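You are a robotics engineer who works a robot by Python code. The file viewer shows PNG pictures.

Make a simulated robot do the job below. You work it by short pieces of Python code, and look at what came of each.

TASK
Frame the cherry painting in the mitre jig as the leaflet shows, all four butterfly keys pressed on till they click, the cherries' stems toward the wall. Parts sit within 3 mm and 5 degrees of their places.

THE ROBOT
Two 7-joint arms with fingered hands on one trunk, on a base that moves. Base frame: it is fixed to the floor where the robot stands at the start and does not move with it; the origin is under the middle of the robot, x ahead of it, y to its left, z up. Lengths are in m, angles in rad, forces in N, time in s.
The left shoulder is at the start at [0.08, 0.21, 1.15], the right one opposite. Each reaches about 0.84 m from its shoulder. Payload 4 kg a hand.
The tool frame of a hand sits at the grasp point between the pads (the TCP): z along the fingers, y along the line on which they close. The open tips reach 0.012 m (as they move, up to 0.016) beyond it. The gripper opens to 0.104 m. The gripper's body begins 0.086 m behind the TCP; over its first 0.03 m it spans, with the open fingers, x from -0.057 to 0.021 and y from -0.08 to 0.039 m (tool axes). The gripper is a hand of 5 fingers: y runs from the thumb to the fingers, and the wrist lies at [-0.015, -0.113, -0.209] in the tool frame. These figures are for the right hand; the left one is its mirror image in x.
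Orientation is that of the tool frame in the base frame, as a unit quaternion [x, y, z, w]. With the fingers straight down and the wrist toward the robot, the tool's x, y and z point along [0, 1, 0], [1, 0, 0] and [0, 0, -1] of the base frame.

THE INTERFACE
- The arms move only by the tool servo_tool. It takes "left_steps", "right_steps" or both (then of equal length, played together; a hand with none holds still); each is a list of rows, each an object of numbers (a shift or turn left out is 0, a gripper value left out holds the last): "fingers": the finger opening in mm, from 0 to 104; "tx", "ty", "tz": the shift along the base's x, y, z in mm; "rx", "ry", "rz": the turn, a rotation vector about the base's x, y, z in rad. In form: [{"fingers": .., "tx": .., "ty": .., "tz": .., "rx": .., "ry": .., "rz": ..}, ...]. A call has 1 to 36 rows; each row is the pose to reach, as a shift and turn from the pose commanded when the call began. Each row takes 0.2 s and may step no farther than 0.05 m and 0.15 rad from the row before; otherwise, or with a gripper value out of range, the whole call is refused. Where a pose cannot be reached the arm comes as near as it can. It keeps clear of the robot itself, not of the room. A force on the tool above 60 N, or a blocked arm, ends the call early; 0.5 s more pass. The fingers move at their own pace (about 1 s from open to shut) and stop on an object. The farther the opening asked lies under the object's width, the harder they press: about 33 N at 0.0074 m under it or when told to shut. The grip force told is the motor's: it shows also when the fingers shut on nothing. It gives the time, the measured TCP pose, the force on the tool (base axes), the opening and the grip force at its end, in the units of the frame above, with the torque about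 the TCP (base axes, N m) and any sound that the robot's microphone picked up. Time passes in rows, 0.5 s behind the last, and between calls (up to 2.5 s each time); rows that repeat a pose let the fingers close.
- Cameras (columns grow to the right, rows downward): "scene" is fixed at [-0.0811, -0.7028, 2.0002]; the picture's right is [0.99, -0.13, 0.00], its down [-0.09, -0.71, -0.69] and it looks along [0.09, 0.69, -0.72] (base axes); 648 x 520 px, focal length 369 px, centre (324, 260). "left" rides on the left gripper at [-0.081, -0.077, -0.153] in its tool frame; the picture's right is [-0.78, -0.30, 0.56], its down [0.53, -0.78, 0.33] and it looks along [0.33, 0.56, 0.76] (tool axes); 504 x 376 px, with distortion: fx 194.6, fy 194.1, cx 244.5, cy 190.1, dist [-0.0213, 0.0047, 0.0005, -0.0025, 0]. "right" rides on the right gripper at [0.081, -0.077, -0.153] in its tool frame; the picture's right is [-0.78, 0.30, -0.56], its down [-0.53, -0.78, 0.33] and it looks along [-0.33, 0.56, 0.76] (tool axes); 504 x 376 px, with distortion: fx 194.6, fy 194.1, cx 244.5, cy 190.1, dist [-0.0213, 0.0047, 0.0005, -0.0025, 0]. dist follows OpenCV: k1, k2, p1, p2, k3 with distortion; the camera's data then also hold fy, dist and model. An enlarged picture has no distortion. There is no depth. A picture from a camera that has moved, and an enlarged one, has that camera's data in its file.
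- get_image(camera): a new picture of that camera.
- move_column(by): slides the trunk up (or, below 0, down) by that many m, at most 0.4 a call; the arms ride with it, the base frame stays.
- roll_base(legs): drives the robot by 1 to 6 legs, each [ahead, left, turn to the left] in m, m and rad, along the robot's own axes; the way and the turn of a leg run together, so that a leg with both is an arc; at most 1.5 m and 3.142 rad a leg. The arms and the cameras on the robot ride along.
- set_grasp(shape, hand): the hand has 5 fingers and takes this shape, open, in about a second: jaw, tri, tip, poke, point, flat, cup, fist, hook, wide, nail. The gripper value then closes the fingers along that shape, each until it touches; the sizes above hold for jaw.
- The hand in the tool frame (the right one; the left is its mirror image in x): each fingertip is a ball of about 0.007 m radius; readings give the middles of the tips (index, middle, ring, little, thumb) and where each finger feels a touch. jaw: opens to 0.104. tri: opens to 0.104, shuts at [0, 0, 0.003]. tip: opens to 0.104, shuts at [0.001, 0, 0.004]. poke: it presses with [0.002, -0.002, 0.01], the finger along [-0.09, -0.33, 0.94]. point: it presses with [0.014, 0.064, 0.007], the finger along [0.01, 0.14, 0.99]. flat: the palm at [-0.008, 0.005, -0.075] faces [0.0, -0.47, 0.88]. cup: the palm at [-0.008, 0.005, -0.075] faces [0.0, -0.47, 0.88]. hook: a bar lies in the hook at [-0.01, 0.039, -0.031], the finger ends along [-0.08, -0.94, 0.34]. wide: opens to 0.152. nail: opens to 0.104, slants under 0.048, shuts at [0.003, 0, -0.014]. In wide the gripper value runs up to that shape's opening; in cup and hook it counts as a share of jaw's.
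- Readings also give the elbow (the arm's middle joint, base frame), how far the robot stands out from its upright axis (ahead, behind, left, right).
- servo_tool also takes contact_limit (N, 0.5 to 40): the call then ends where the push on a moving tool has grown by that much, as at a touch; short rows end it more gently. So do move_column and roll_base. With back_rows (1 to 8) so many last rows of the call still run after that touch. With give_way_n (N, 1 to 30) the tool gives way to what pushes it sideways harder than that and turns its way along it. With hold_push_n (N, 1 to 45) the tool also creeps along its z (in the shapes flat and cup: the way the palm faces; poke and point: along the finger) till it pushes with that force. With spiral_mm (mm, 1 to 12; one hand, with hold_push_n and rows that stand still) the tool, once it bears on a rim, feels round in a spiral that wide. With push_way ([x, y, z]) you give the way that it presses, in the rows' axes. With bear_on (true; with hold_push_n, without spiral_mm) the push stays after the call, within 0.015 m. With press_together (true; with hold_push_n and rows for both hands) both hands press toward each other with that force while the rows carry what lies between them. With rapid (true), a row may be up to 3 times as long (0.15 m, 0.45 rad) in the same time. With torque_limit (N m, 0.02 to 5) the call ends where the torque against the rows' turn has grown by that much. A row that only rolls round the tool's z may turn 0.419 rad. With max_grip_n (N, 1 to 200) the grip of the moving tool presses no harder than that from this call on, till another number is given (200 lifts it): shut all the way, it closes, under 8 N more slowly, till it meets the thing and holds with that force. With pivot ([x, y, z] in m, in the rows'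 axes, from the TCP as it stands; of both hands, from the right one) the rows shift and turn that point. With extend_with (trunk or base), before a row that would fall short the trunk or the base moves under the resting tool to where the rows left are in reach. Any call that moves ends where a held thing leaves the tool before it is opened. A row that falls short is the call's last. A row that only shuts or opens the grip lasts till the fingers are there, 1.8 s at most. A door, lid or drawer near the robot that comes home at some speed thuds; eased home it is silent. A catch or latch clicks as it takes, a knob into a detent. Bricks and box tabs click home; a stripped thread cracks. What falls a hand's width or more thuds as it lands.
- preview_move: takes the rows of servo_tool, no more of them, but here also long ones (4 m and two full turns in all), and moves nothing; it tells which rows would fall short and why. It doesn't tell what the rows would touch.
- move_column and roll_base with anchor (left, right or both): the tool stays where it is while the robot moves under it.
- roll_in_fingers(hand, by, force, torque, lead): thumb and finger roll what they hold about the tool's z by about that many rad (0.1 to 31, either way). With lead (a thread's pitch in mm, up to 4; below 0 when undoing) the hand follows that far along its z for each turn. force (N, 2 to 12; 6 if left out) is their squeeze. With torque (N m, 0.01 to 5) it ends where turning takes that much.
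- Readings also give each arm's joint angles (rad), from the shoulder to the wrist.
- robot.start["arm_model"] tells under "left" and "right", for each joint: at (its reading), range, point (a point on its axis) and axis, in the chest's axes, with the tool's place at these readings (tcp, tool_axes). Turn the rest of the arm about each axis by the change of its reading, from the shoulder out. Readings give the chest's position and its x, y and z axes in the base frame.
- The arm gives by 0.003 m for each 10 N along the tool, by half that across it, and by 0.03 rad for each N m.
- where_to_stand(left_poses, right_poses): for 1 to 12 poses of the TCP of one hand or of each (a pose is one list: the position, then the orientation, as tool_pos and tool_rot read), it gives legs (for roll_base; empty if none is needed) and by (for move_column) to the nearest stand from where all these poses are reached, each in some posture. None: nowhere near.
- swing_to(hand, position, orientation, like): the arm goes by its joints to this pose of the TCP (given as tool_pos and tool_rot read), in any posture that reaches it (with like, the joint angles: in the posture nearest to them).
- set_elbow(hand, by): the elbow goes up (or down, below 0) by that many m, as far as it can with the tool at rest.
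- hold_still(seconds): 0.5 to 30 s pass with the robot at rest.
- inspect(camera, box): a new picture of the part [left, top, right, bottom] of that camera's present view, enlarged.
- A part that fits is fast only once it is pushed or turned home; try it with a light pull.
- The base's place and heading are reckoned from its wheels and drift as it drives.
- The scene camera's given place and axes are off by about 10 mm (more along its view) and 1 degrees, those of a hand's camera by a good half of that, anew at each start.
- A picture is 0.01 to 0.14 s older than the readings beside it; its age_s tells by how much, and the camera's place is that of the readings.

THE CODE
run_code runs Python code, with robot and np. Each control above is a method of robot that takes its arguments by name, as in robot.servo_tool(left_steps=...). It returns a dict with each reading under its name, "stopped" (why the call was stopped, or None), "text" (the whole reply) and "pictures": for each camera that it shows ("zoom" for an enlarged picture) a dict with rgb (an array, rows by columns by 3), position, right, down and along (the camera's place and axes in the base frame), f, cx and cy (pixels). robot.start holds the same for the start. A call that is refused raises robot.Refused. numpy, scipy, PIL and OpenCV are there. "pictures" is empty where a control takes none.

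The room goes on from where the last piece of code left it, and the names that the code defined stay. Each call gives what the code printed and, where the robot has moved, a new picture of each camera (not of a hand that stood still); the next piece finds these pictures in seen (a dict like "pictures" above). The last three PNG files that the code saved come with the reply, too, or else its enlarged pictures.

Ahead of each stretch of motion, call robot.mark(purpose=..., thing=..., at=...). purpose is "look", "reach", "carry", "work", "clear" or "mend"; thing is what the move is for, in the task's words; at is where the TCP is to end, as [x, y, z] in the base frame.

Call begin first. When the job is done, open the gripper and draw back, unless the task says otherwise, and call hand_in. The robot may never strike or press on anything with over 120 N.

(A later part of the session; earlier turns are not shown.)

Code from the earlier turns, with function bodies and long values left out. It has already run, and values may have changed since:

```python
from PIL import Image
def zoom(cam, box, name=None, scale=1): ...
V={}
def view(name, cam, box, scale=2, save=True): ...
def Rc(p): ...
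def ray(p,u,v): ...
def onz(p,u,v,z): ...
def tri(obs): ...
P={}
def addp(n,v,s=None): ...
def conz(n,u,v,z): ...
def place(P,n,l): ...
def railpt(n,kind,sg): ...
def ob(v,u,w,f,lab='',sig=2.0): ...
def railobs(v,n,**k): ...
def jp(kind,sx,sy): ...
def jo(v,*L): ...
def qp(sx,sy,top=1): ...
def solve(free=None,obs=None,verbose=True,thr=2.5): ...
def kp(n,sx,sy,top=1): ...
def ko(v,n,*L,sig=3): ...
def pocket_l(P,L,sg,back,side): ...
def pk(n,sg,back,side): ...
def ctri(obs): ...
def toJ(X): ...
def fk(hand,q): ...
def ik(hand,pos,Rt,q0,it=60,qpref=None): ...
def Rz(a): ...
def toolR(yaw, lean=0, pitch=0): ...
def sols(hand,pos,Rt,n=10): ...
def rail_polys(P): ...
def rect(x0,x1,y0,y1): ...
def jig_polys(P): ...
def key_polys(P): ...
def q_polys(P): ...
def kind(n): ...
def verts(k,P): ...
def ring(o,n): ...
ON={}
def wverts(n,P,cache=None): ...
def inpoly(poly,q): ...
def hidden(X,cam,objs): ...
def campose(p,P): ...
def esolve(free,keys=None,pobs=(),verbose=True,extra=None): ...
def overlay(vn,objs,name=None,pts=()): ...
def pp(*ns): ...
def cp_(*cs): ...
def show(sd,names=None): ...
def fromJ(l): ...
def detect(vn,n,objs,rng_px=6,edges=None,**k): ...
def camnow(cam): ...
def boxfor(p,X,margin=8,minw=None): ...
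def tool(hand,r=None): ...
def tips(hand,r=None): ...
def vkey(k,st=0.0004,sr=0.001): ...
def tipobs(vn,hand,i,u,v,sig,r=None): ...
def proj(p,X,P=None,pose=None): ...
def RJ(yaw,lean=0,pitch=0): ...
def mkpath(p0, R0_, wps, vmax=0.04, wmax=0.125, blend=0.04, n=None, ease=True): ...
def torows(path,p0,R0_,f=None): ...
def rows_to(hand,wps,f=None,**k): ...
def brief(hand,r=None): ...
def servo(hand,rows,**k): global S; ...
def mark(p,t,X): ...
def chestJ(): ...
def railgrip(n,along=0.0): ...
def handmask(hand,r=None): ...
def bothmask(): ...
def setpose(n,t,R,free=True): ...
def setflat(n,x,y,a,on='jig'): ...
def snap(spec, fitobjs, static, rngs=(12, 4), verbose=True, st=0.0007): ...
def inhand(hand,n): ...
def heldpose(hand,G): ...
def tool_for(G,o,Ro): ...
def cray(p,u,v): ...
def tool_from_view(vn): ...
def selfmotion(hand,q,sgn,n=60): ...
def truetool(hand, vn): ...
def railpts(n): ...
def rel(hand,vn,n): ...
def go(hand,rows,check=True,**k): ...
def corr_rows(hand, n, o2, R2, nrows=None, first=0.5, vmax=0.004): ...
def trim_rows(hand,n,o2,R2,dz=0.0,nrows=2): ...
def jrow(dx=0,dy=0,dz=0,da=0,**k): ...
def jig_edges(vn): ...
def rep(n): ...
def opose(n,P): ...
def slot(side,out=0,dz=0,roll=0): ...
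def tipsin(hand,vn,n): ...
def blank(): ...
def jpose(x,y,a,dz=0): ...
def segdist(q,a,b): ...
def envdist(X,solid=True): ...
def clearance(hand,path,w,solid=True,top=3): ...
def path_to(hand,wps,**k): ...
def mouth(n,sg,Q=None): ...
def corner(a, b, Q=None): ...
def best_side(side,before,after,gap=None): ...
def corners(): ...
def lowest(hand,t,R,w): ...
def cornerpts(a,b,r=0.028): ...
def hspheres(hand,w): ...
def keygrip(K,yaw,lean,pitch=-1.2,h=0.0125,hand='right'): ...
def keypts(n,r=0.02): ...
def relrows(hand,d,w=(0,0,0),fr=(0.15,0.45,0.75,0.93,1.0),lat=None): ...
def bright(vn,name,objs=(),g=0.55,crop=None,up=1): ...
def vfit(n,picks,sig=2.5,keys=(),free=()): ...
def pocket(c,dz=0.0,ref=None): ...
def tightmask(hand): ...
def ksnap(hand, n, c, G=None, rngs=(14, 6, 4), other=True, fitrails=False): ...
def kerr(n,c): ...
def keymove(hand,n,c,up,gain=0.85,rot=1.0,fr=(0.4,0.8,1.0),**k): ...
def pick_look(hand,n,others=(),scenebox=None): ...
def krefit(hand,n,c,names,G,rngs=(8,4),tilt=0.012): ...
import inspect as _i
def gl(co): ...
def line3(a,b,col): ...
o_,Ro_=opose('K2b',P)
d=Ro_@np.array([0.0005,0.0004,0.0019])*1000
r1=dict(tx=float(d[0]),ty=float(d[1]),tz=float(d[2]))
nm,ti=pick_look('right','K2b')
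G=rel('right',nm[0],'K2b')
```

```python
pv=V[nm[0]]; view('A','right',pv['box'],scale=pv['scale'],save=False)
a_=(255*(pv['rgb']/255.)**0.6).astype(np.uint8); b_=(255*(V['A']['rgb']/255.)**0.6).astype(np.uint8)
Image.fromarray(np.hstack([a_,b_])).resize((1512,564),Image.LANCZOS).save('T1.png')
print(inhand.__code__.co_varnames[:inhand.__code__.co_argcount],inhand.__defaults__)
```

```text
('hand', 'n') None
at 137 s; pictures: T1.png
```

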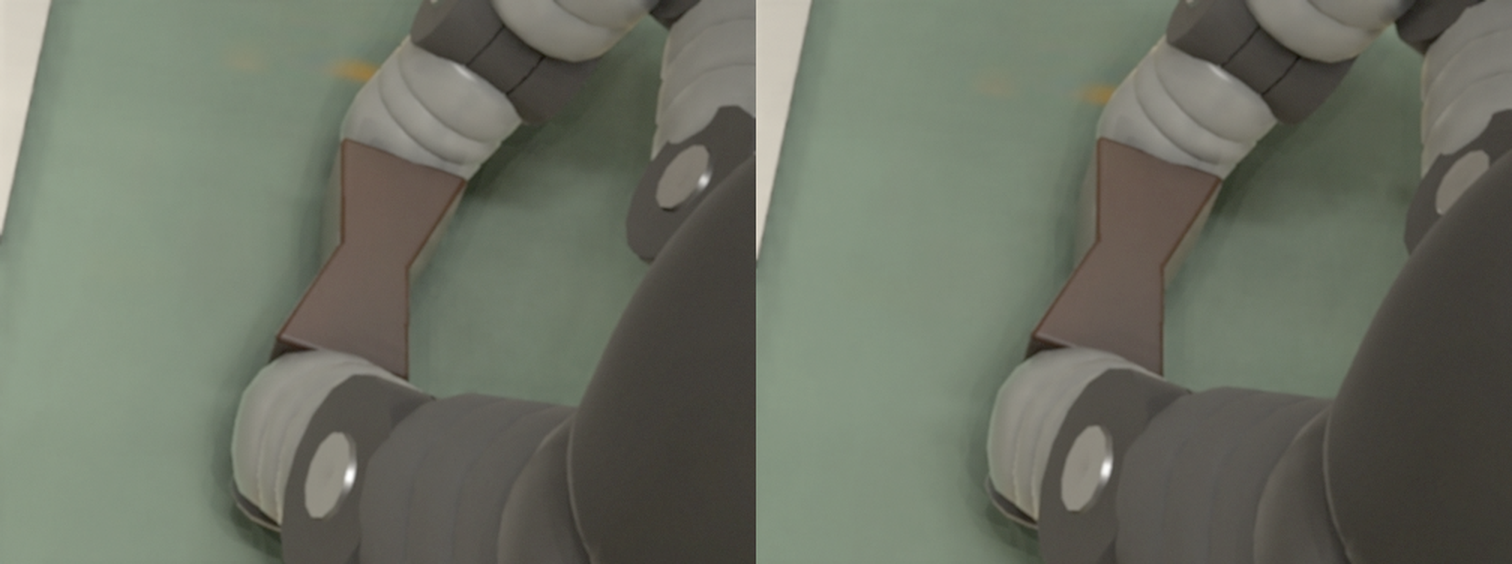

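```python
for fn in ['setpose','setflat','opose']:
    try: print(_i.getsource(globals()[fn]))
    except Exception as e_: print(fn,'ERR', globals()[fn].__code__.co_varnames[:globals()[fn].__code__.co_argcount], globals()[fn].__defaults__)
print(ON)
o_,Ro_=heldpose('right',G); setpose('K2h',o_,Ro_); rep('K2h'); print(ON.get('K2h'), pp('K2h'))
X_,Rp_=pocket('+-',0.004,ref=P['J_a']+np.radians(45)); tp,Rt=tool_for(G,X_,Rp_); print(toJ(tp),(Rz(-P['J_a'])@Rt).round(2))
ta,Ra=tool('right')
wps=[(fromJ((0.28,-0.18,0.04)),Ra),(fromJ((0.18,-0.195,0.055)),Ra),(fromJ((0.095,-0.12,0.072)),Rt),(tp+[0,0,0.018],Rt),(tp,Rt)]
path=path_to('right',wps,blend=0.025,vmax=0.028,wmax=0.11); print(len(path),clearance('right',path,16,top=4))
rows=torows(path,ta,Ra); print(robot.preview_move(right_steps=rows)['text'][:300])
for t_,R_ in path: print(toJ(t_).round(3),end=' ')
```

```text
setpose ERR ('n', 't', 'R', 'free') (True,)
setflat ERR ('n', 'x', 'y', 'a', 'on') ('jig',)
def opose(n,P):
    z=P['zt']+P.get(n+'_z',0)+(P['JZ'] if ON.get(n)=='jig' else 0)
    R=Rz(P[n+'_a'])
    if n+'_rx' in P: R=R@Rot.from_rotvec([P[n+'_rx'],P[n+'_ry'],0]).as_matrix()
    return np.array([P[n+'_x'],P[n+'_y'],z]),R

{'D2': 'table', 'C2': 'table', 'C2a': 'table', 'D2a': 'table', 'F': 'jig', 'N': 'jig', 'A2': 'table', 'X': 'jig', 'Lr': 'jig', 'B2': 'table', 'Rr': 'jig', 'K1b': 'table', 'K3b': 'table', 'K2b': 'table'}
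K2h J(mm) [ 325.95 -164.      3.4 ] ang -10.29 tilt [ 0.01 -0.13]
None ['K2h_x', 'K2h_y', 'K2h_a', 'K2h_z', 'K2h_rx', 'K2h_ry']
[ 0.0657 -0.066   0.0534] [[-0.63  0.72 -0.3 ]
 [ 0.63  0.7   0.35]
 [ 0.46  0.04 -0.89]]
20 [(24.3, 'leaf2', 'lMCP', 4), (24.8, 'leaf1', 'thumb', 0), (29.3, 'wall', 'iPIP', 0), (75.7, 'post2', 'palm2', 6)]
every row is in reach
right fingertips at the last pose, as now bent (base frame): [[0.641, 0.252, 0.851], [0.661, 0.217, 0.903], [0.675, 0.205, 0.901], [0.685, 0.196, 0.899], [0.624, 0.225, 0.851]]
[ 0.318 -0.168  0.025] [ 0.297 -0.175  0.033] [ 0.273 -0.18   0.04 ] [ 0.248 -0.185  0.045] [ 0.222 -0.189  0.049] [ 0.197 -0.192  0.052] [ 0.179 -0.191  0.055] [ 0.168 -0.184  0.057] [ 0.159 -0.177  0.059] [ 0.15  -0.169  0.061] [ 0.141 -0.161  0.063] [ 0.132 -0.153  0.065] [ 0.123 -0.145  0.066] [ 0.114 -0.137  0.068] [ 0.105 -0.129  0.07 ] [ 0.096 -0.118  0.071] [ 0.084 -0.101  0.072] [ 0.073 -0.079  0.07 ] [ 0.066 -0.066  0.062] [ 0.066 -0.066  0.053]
at 137 s; pictures: scene
```

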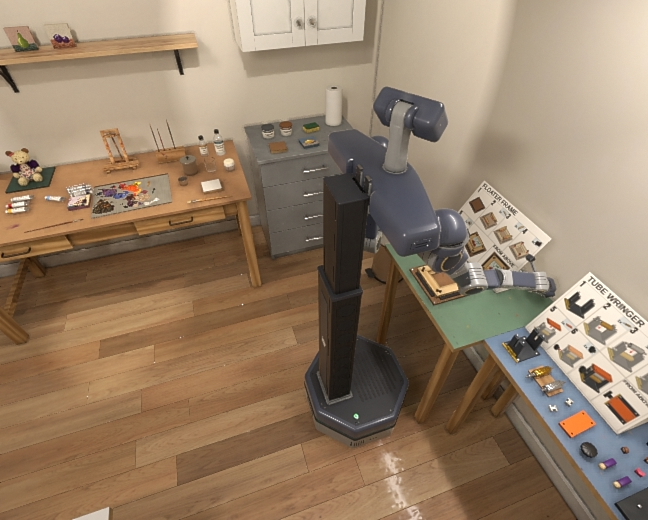

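```python
mark('carry','butterfly key',tp)
servo('right',rows)
o_,Ro_=heldpose('right',G); setpose('K2h',o_,Ro_)
nm=ksnap('right','K2h','+-',G)
```

```text
right stop: None | J [ 0.0641 -0.0664  0.0537] yaw 44.25 z [-0.299  0.35  -0.888] F [0.1, -0.3, -0.4] M [-0.03, 0.0, 0.0] w 0.0146 gf 5.8 t 141.1
    right_fingertips: [[-0.0001, 0.0141, 0.0033], [-0.0087, -0.0017, -0.0587], [-0.0252, -0.0044, -0.0658], [-0.0369, -0.0062, -0.0697], [-0.0006, -0.0179, 0.0031]]
    right_touch: [[0.0008, 0.0099, 0.0043], -, -, -, [-0.0005, -0.0119, 0.0023]]
    right_joint angles: [-0.293, 0.258, 0.29, 1.312, 0.719, -1.36, -0.698]
    right_elbow: [0.3645, 0.0118, 1.0157]
    right joints allow a turn about the tool's z of: [3.142, -1.396]
edges {'R159a:K2h': (10, 1.2), 'L159a:K2h': (9, 0.3)}
K2h J(mm) [ 63.82 -66.6   39.77] ang 44.54 tilt [-0.36 -0.27]
key vs pocket: along -1.99 across -1.04 up 8.77 | roll -0.4 pitch -0.3 yaw -1.1 | in J [-0.64 -2.15  8.77]
sd [0.08, 0.07, 4.41, 0.05, 6.32, 5.05]
at 141 s; pictures: scene, right, T1.png, T2.png
```

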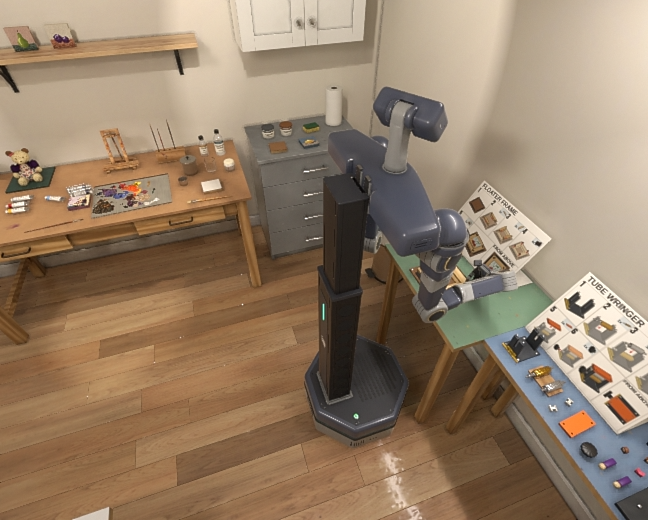

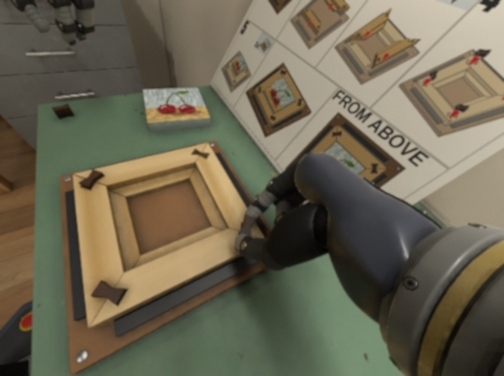

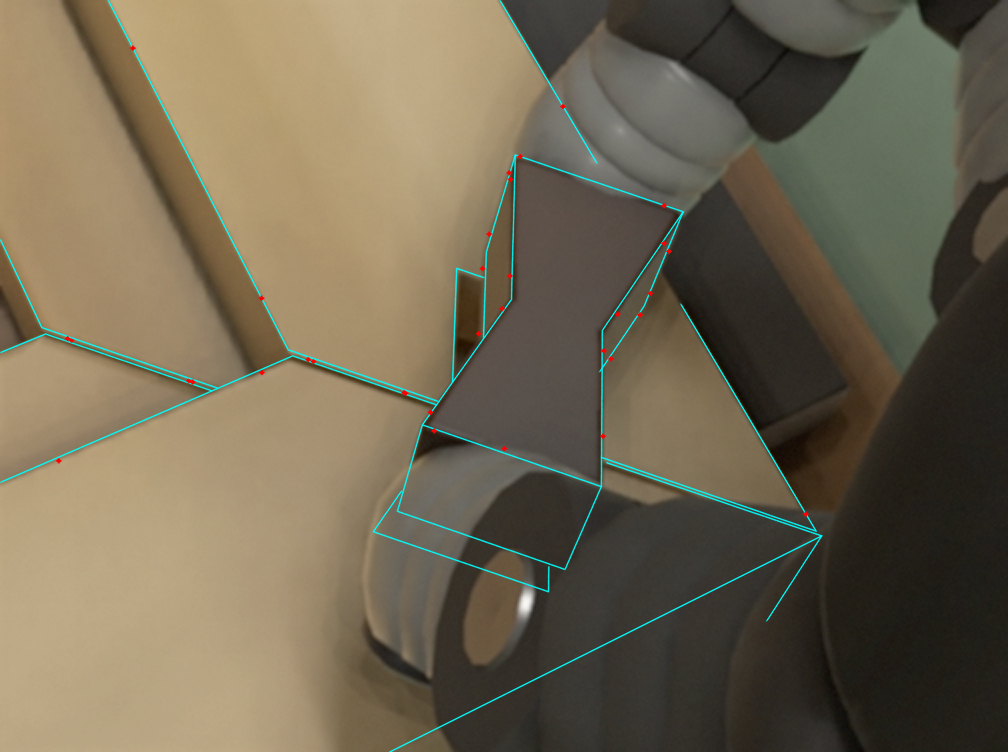

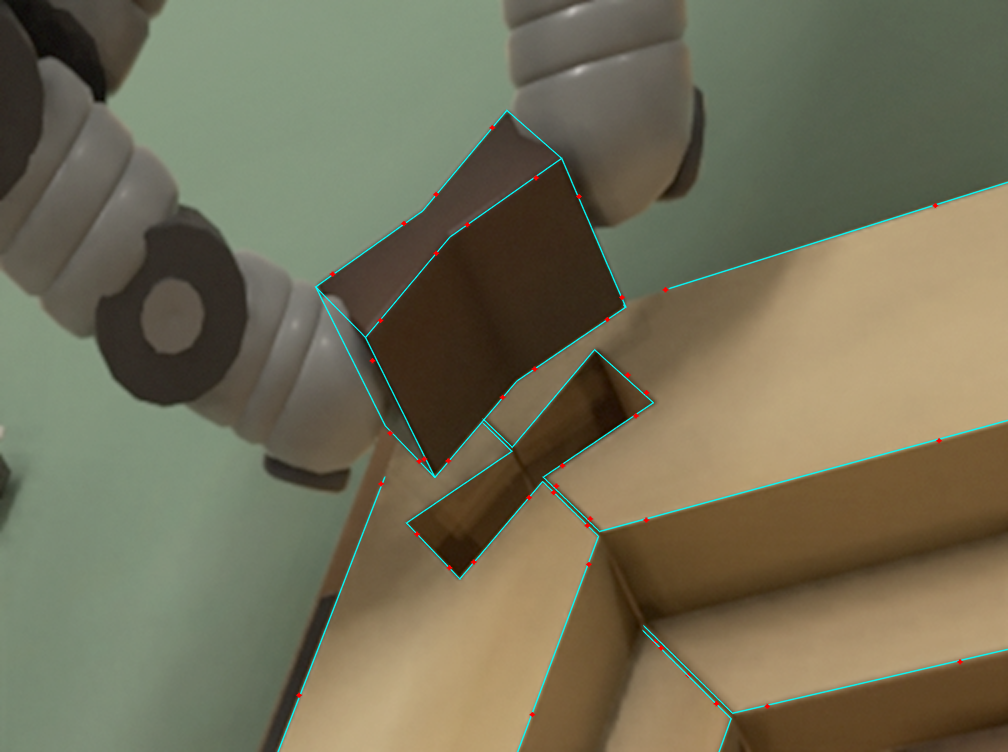

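```python
G2=rel('right',nm[0],'K2h'); print(G[0]*1000,G2[0]*1000)
t_,R_=truetool('right',nm[0]); print('true-read',(Rz(-P['J_a'])@(t_-tool('right')[0])*1000).round(2))
print((tipsin('right',nm[0],'K2h')*1000).round(1))
G=G2
mark('carry','butterfly key',tp)
keymove('right','K2h','+-',2.0,gain=0.9)
o_,Ro_=heldpose('right',G); setpose('K2h',o_,Ro_)
nm=ksnap('right','K2h','+-',G,rngs=(8,4))
```

```text
[-6.6545 -0.4161 17.2571] [-5.3607 -0.9989 14.9845]
true-read [ 1.6  -1.34  1.86]
[[ 14.8  -0.9  13.2]
 [ -2.5 -37.3  63.6]
 [-17.2  -1.2  12.3]]
cmd J [ 0.68  1.92 -6.77] [-0.02  0.45  1.08]
right stop: None | J [ 0.0657 -0.0641  0.0481] yaw 45.35 z [-0.312  0.348 -0.884] F [0.5, -0.2, 0.5] M [-0.01, -0.04, 0.0] w 0.0146 gf 5.7 t 142.3
    right_fingertips: [[-0.0001, 0.0141, 0.0033], [-0.0087, -0.0017, -0.0587], [-0.0252, -0.0044, -0.0658], [-0.0369, -0.0062, -0.0697], [-0.0006, -0.0179, 0.0031]]
    right_touch: [[-0.0002, 0.0097, 0.0041], -, -, -, [0.0009, -0.0115, 0.0031]]
    right_joint angles: [-0.29, 0.274, 0.288, 1.272, 0.723, -1.36, -0.721]
    right_elbow: [0.3705, 0.0183, 1.0128]
    right joints allow a turn about the tool's z of: [2.967, -1.396]
edges {'R160a:K2h': (9, 0.8), 'L160a:K2h': (9, 0.8)}
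K2h J(mm) [ 63.88 -64.28  33.68] ang 46.34 tilt [ 0.87 -0.36]
key vs pocket: along -0.28 across 0.54 up 2.68 | roll 0.9 pitch -0.4 yaw 0.7 | in J [-0.58  0.17  2.68]
sd [0.1, 0.09, 4.42, 0.05, 7.43, 5.2]
at 142 s; pictures: scene, right, T1.png, T2.png
```

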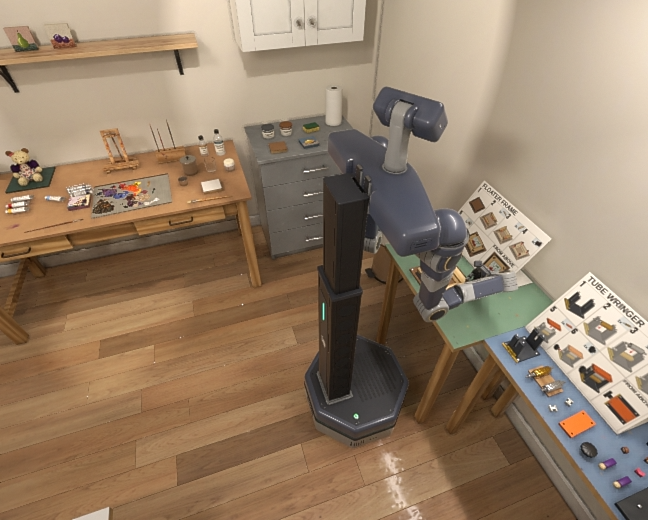

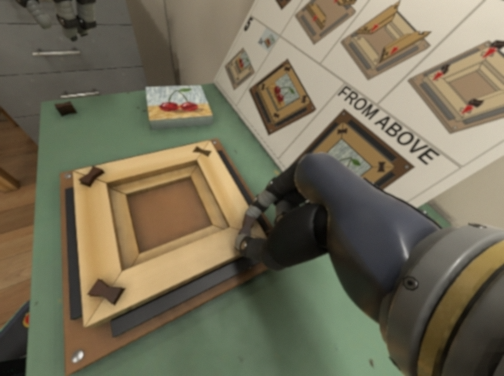

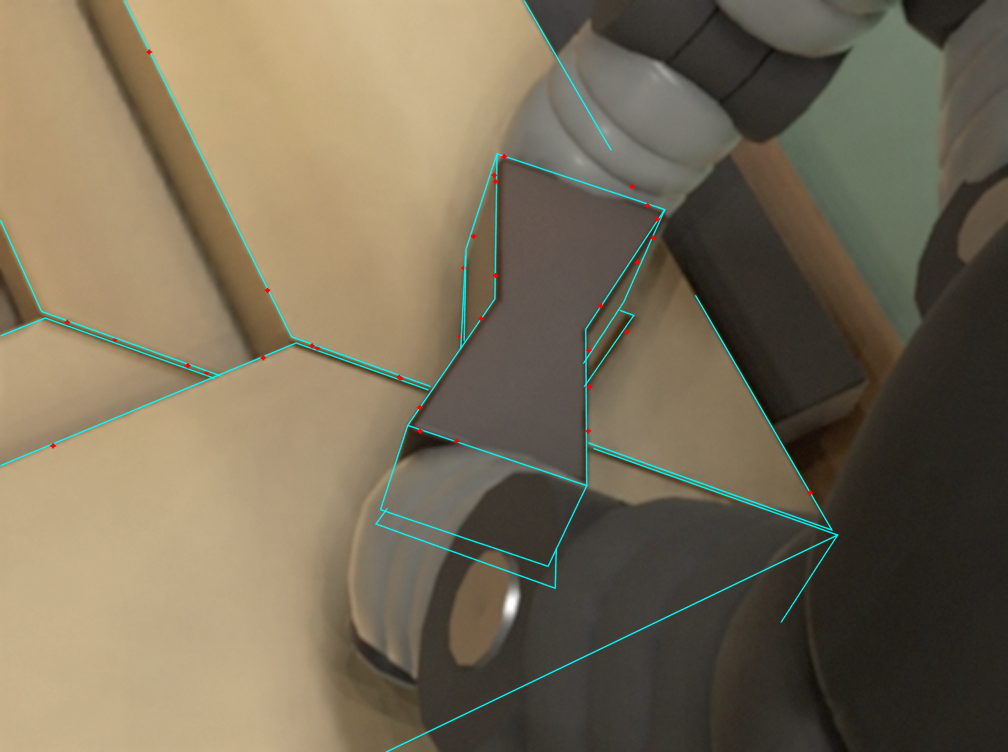

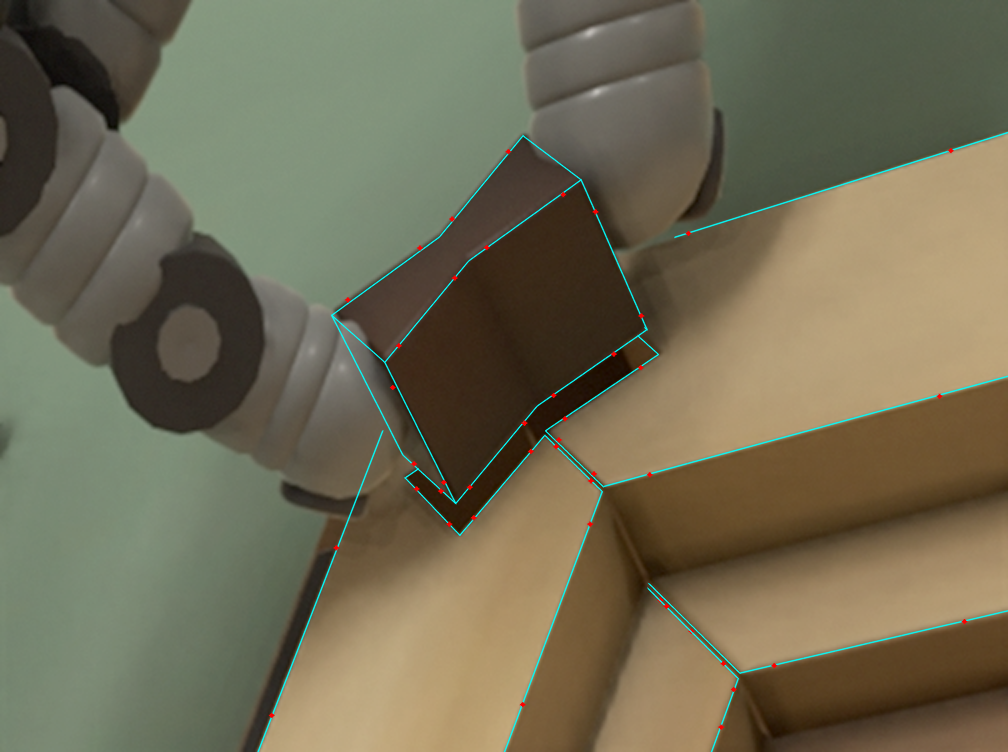

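```python
servo('right',[jrow(0.5,-0.15,-0.8,-0.45),jrow(0.5,-0.15,-1.9,-0.45)])
o_,Ro_=heldpose('right',G); setpose('K2h',o_,Ro_)
nm=ksnap('right','K2h','+-',G,rngs=(6,4)); e=krefit('right','K2h','+-',nm,G)
```

```text
right stop: None | J [ 0.0657 -0.0633  0.0467] yaw 44.76 z [-0.31   0.35  -0.884] F [0.2, 0.2, 1.3] M [0.02, -0.01, -0.01] w 0.0146 gf 5.8 t 143.2
    right_fingertips: [[-0.0001, 0.0141, 0.0033], [-0.0087, -0.0017, -0.0587], [-0.0252, -0.0044, -0.0658], [-0.0369, -0.0062, -0.0697], [-0.0006, -0.0179, 0.0031]]
    right_touch: [[-0.0006, 0.0104, 0.004], -, -, -, [-0.0007, -0.0123, 0.0032]]
    right_joint angles: [-0.293, 0.271, 0.288, 1.272, 0.723, -1.351, -0.714]
    right_elbow: [0.3666, 0.0148, 1.0146]
    right joints allow a turn about the tool's z of: [2.967, -1.396]
edges {'R161a:K2h': (10, 1.0), 'L161a:K2h': (9, 0.7)}
K2h J(mm) [ 63.8  -63.9   32.44] ang 44.89 tilt [0.33 0.09]
key vs pocket: along -0.07 across 0.86 up 1.44 | roll 0.3 pitch 0.1 yaw -0.7 | in J [-0.66  0.55  1.44]
sd [0.08, 0.06, 4.21, 0.06, 6.45, 5.44]
from grip: key vs pocket: along -0.00 across 0.78 up 1.46 | roll 0.1 pitch -0.0 yaw -0.5 | in J [-0.56  0.54  1.46]
key vs pocket: along -0.04 across 0.83 up 1.53 | roll 0.0 pitch -0.1 yaw -0.5 | in J [-0.63  0.55  1.53]
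at 143 s; pictures: scene, T1.png, T2.png
```

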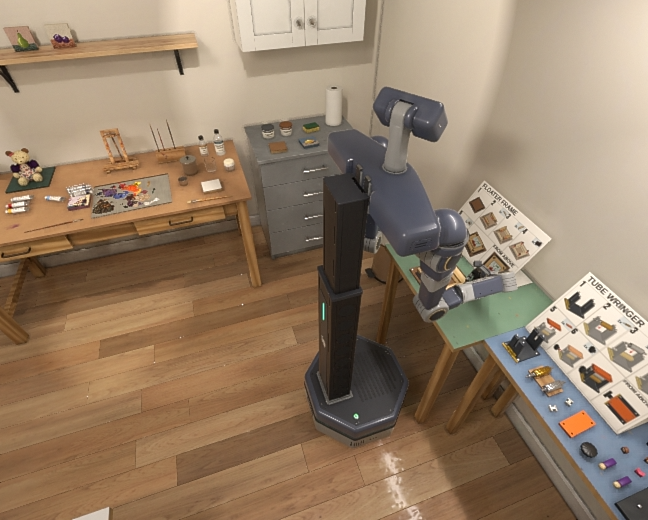

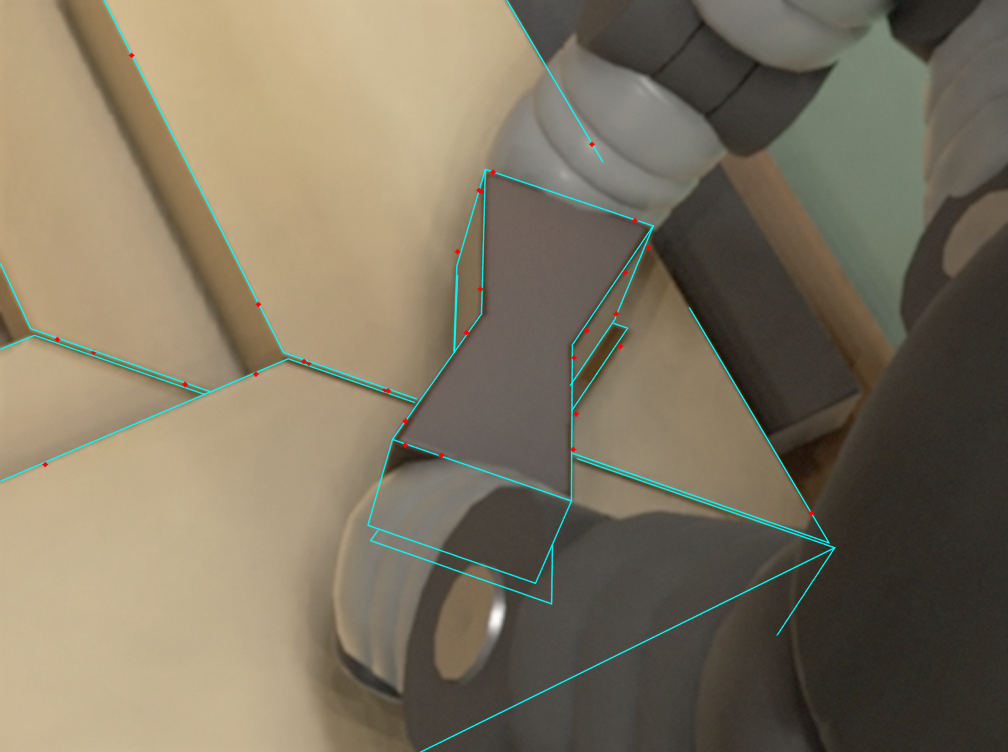

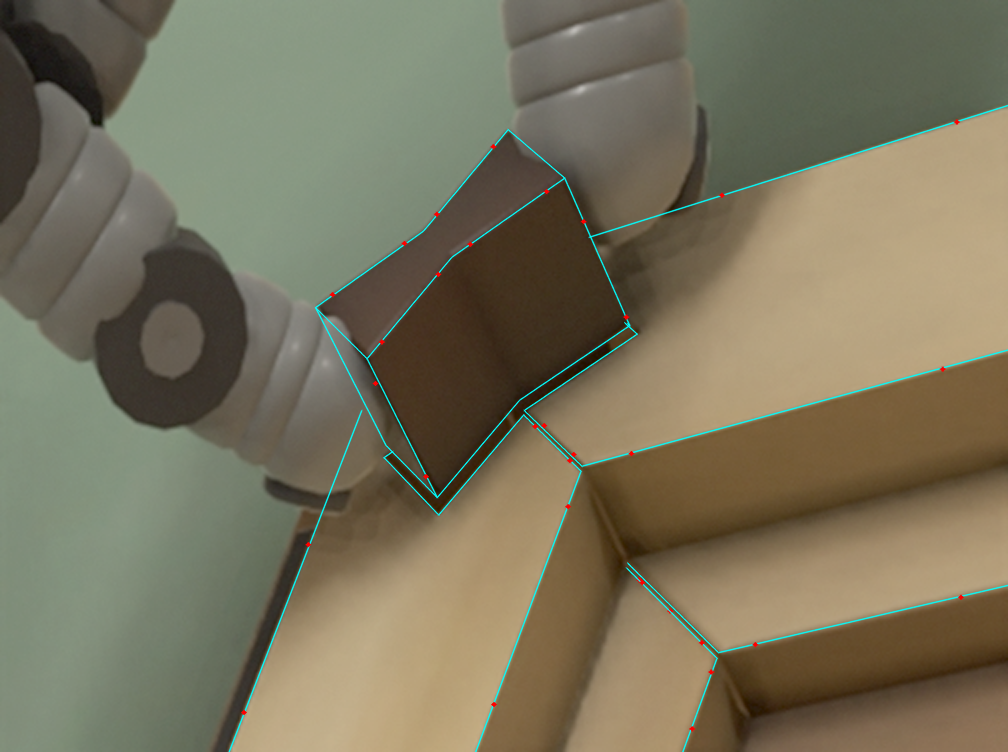

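```python
servo('right',[jrow(0.62,-0.6,-0.3,0.15),jrow(0.62,-0.6,-0.9,0.15)])
o_,Ro_=heldpose('right',G); setpose('K2h',o_,Ro_)
nm=ksnap('right','K2h','+-',G,rngs=(6,4)); e=krefit('right','K2h','+-',nm,G)
```

```text
right stop: None | J [ 0.067  -0.0633  0.0444] yaw 44.65 z [-0.31   0.35  -0.884] F [-0.7, -0.3, -0.5] M [0.01, -0.03, -0.01] w 0.0146 gf 6.0 t 144.1
    right_fingertips: [[-0.0001, 0.0141, 0.0033], [-0.0087, -0.0017, -0.0587], [-0.0252, -0.0044, -0.0658], [-0.0369, -0.0062, -0.0697], [-0.0006, -0.0179, 0.0031]]
    right_touch: [[-0.0003, 0.0102, 0.0035], -, -, -, [0.0, -0.0116, 0.0034]]
    right_joint angles: [-0.29, 0.274, 0.29, 1.262, 0.723, -1.347, -0.721]
    right_elbow: [0.3683, 0.0147, 1.0141]
    right joints allow a turn about the tool's z of: [2.967, -1.396]
edges {'R162a:K2h': (10, 1.2), 'L162a:K2h': (8, 1.5)}
K2h J(mm) [ 65.12 -64.56  30.77] ang 45.04 tilt [0.78 0.17]
key vs pocket: along 0.38 across -0.55 up -0.23 | roll 0.8 pitch 0.2 yaw -0.6 | in J [ 0.66 -0.11 -0.23]
sd [0.09, 0.09, 4.97, 0.07, 6.37, 6.47]
from grip: key vs pocket: along 0.68 across -0.76 up -0.47 | roll 0.1 pitch -0.1 yaw -0.4 | in J [ 1.02 -0.05 -0.47]
key vs pocket: along 0.42 across -0.64 up -0.13 | roll 0.3 pitch -0.1 yaw -0.4 | in J [ 0.75 -0.15 -0.13]
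at 144 s; pictures: scene, T1.png, T2.png
```

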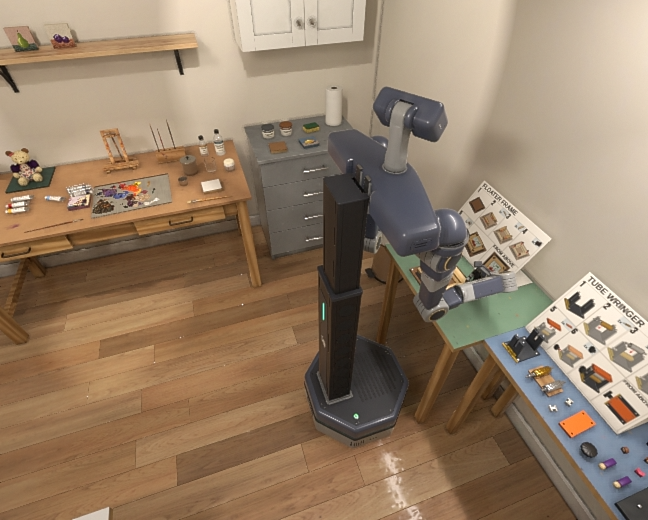

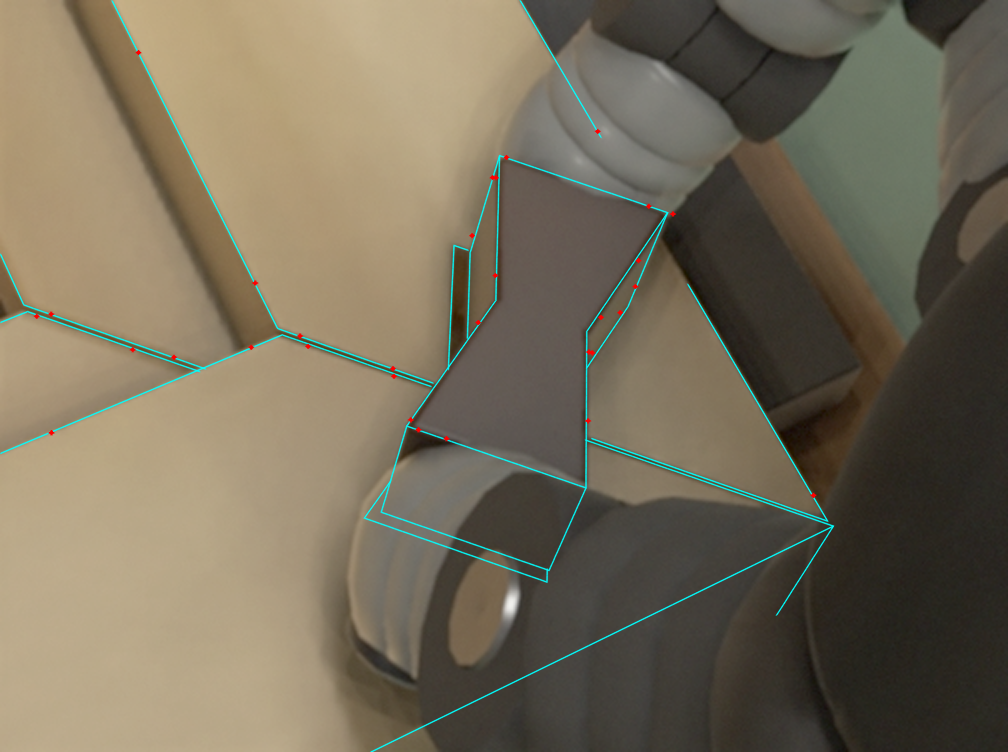

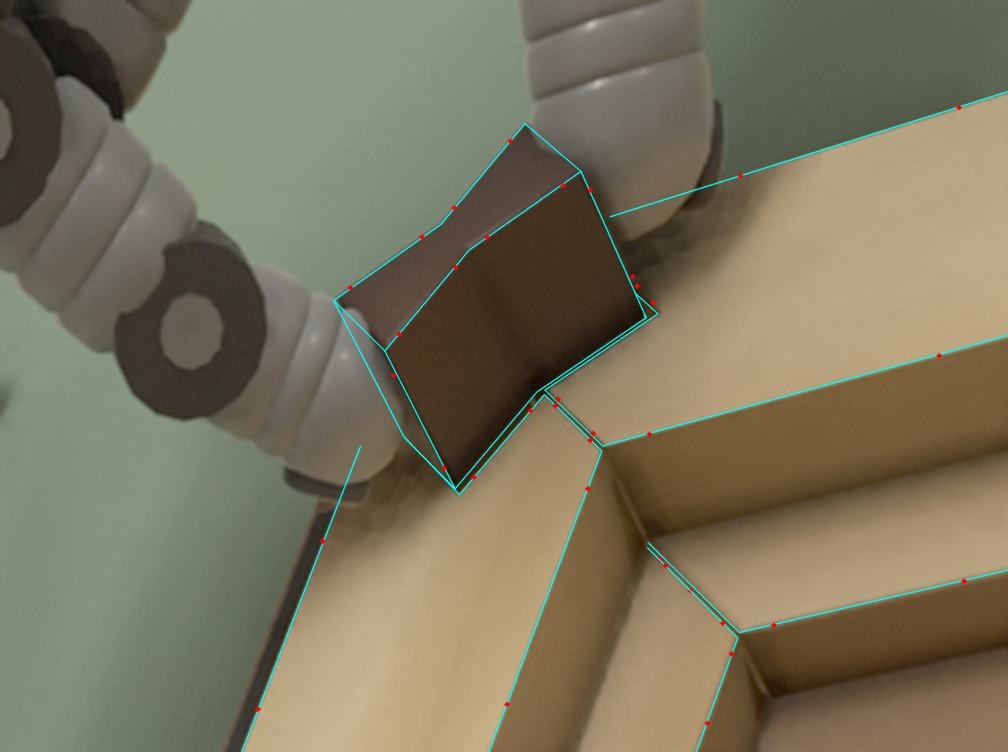

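```python
servo('right',[jrow(-0.55,0.1,0.0,0.1),jrow(-0.8,0.15,-0.5,0.15),jrow(-0.8,0.15,-1.4,0.15),jrow(-0.8,0.15,-2.3,0.15)],contact_limit=3)
o_,Ro_=heldpose('right',G); setpose('K2h',o_,Ro_)
nm=ksnap('right','K2h','+-',G,rngs=(6,4)); e=krefit('right','K2h','+-',nm,G)
```

```text
right stop: stopped in row 4 (right hand): the force on the tool changed by as much as was asked; the commanded pose now lies on the row's line, as far along as the tool got | J [ 0.066  -0.0645  0.043 ] yaw 45.44 z [-0.317  0.344 -0.884] F [-0.5, 0.0, 1.8] M [-0.04, 0.03, -0.04] w 0.0154 gf 6.1 t 146.2
    right_fingertips: [[-0.0003, 0.0153, 0.0034], [-0.0087, -0.0017, -0.0587], [-0.0252, -0.0044, -0.0658], [-0.0369, -0.0062, -0.0697], [0.0017, -0.0186, 0.0034]]
    right_touch: [[0.0002, 0.01, 0.0039], -, -, -, [-0.0014, -0.0136, 0.0051]]
    right_joint angles: [-0.288, 0.279, 0.286, 1.251, 0.723, -1.349, -0.73]
    right_elbow: [0.3678, 0.016, 1.0156]
    right joints allow a turn about the tool's z of: [2.967, -1.222]
    stopped in row 4 (right hand): the force on the tool changed by as much as was asked; the commanded pose now lies on the row's line, as far along as the tool got
edges {'R163a:K2h': (10, 1.0), 'L163a:K2h': (7, 0.8)}
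K2h J(mm) [ 64.36 -64.23  29.58] ang 44.42 tilt [0.72 1.96]
key vs pocket: along 0.09 across 0.23 up -1.42 | roll 0.7 pitch 2.0 yaw -1.2 | in J [-0.11  0.23 -1.42]
sd [0.1, 0.08, 4.46, 0.06, 6.95, 7.03]
from grip: key vs pocket: along 0.30 across -0.32 up -1.58 | roll 0.1 pitch 0.1 yaw -0.1 | in J [ 0.43 -0.01 -1.58]
key vs pocket: along 0.11 across 0.05 up -1.43 | roll 0.2 pitch 1.8 yaw -1.6 | in J [ 0.04  0.12 -1.43]
at 146 s; pictures: scene, T1.png, T2.png
```

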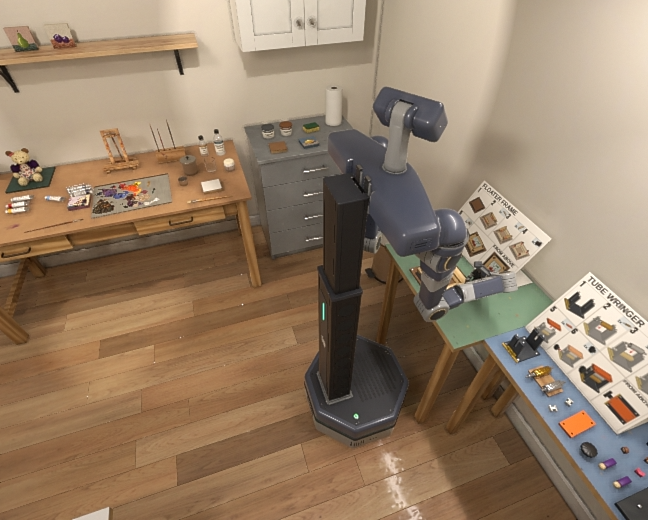

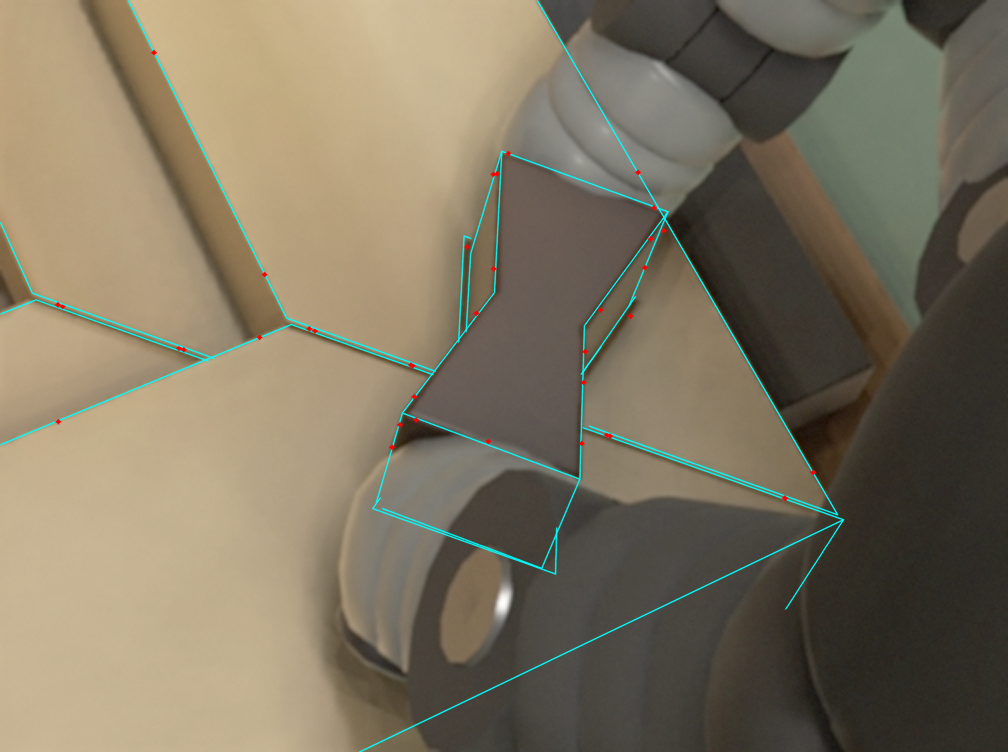

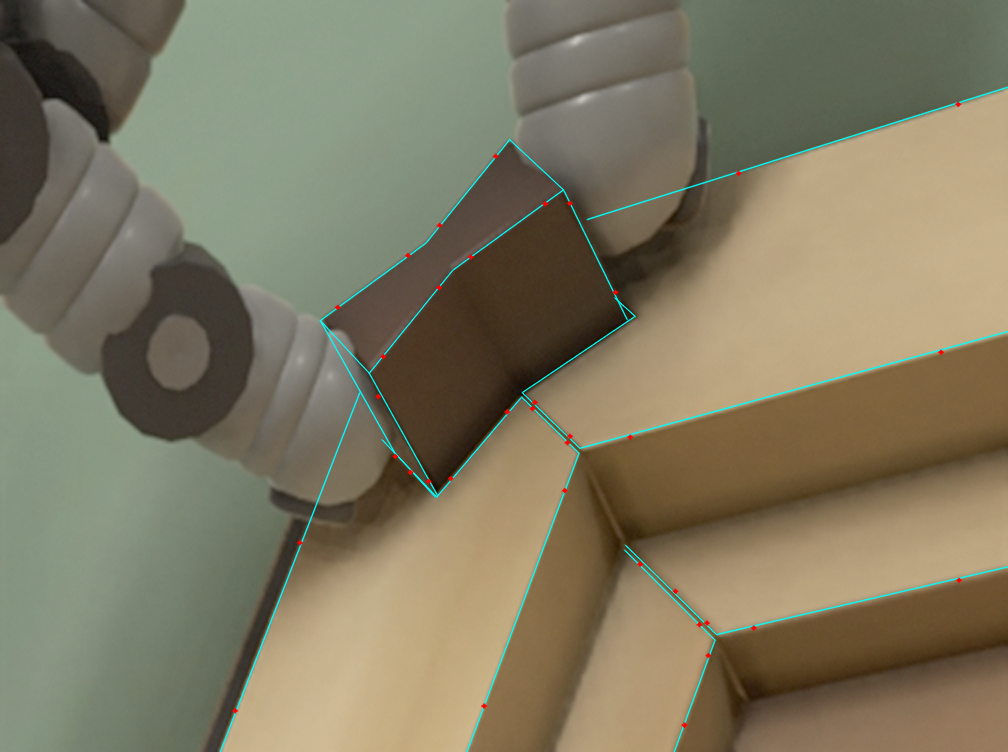

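```python
mark('clear','butterfly key',tool('right')[0])
servo('right',[jrow(0,0,0,fingers=22),jrow(0,0,0.5,fingers=27)])
nm=ksnap('right','K2h','+-',None,rngs=(4,))
bright(nm[0],'T1',[],g=0.6); bright(nm[2],'T2',[],g=0.6)
```

```text
right stop: None | J [ 0.0661 -0.0645  0.0431] yaw 45.44 z [-0.317  0.344 -0.884] F [0.6, 0.3, 1.8] M [-0.06, 0.03, 0.01] w 0.0276 gf 0.0 t 147.6
    right_fingertips: [[0.0009, 0.0206, 0.0043], [-0.0087, -0.0017, -0.0587], [-0.0252, -0.0044, -0.0658], [-0.0369, -0.0062, -0.0697], [0.0021, -0.0236, 0.0027]]
    right_touch: [-, -, -, -, [-0.0038, -0.0264, 0.0125]]
    right_joint angles: [-0.288, 0.279, 0.288, 1.251, 0.723, -1.351, -0.73]
    right_elbow: [0.3678, 0.016, 1.0156]
    right joints allow a turn about the tool's z of: [2.967, -1.222]
edges {'R164a:K2h': (7, 1.0), 'L164a:K2h': (4, 0.8)}
K2h J(mm) [ 64.61 -64.6   29.51] ang 43.81 tilt [-1.13  3.95]
key vs pocket: along -0.00 across -0.21 up -1.48 | roll -1.1 pitch 4.0 yaw -1.8 | in J [ 0.15 -0.15 -1.48]
sd [0.1, 0.11, 7.29, 0.16, 9.97, 12.28]
at 148 s; pictures: scene, right, T1.png, T2.png
```

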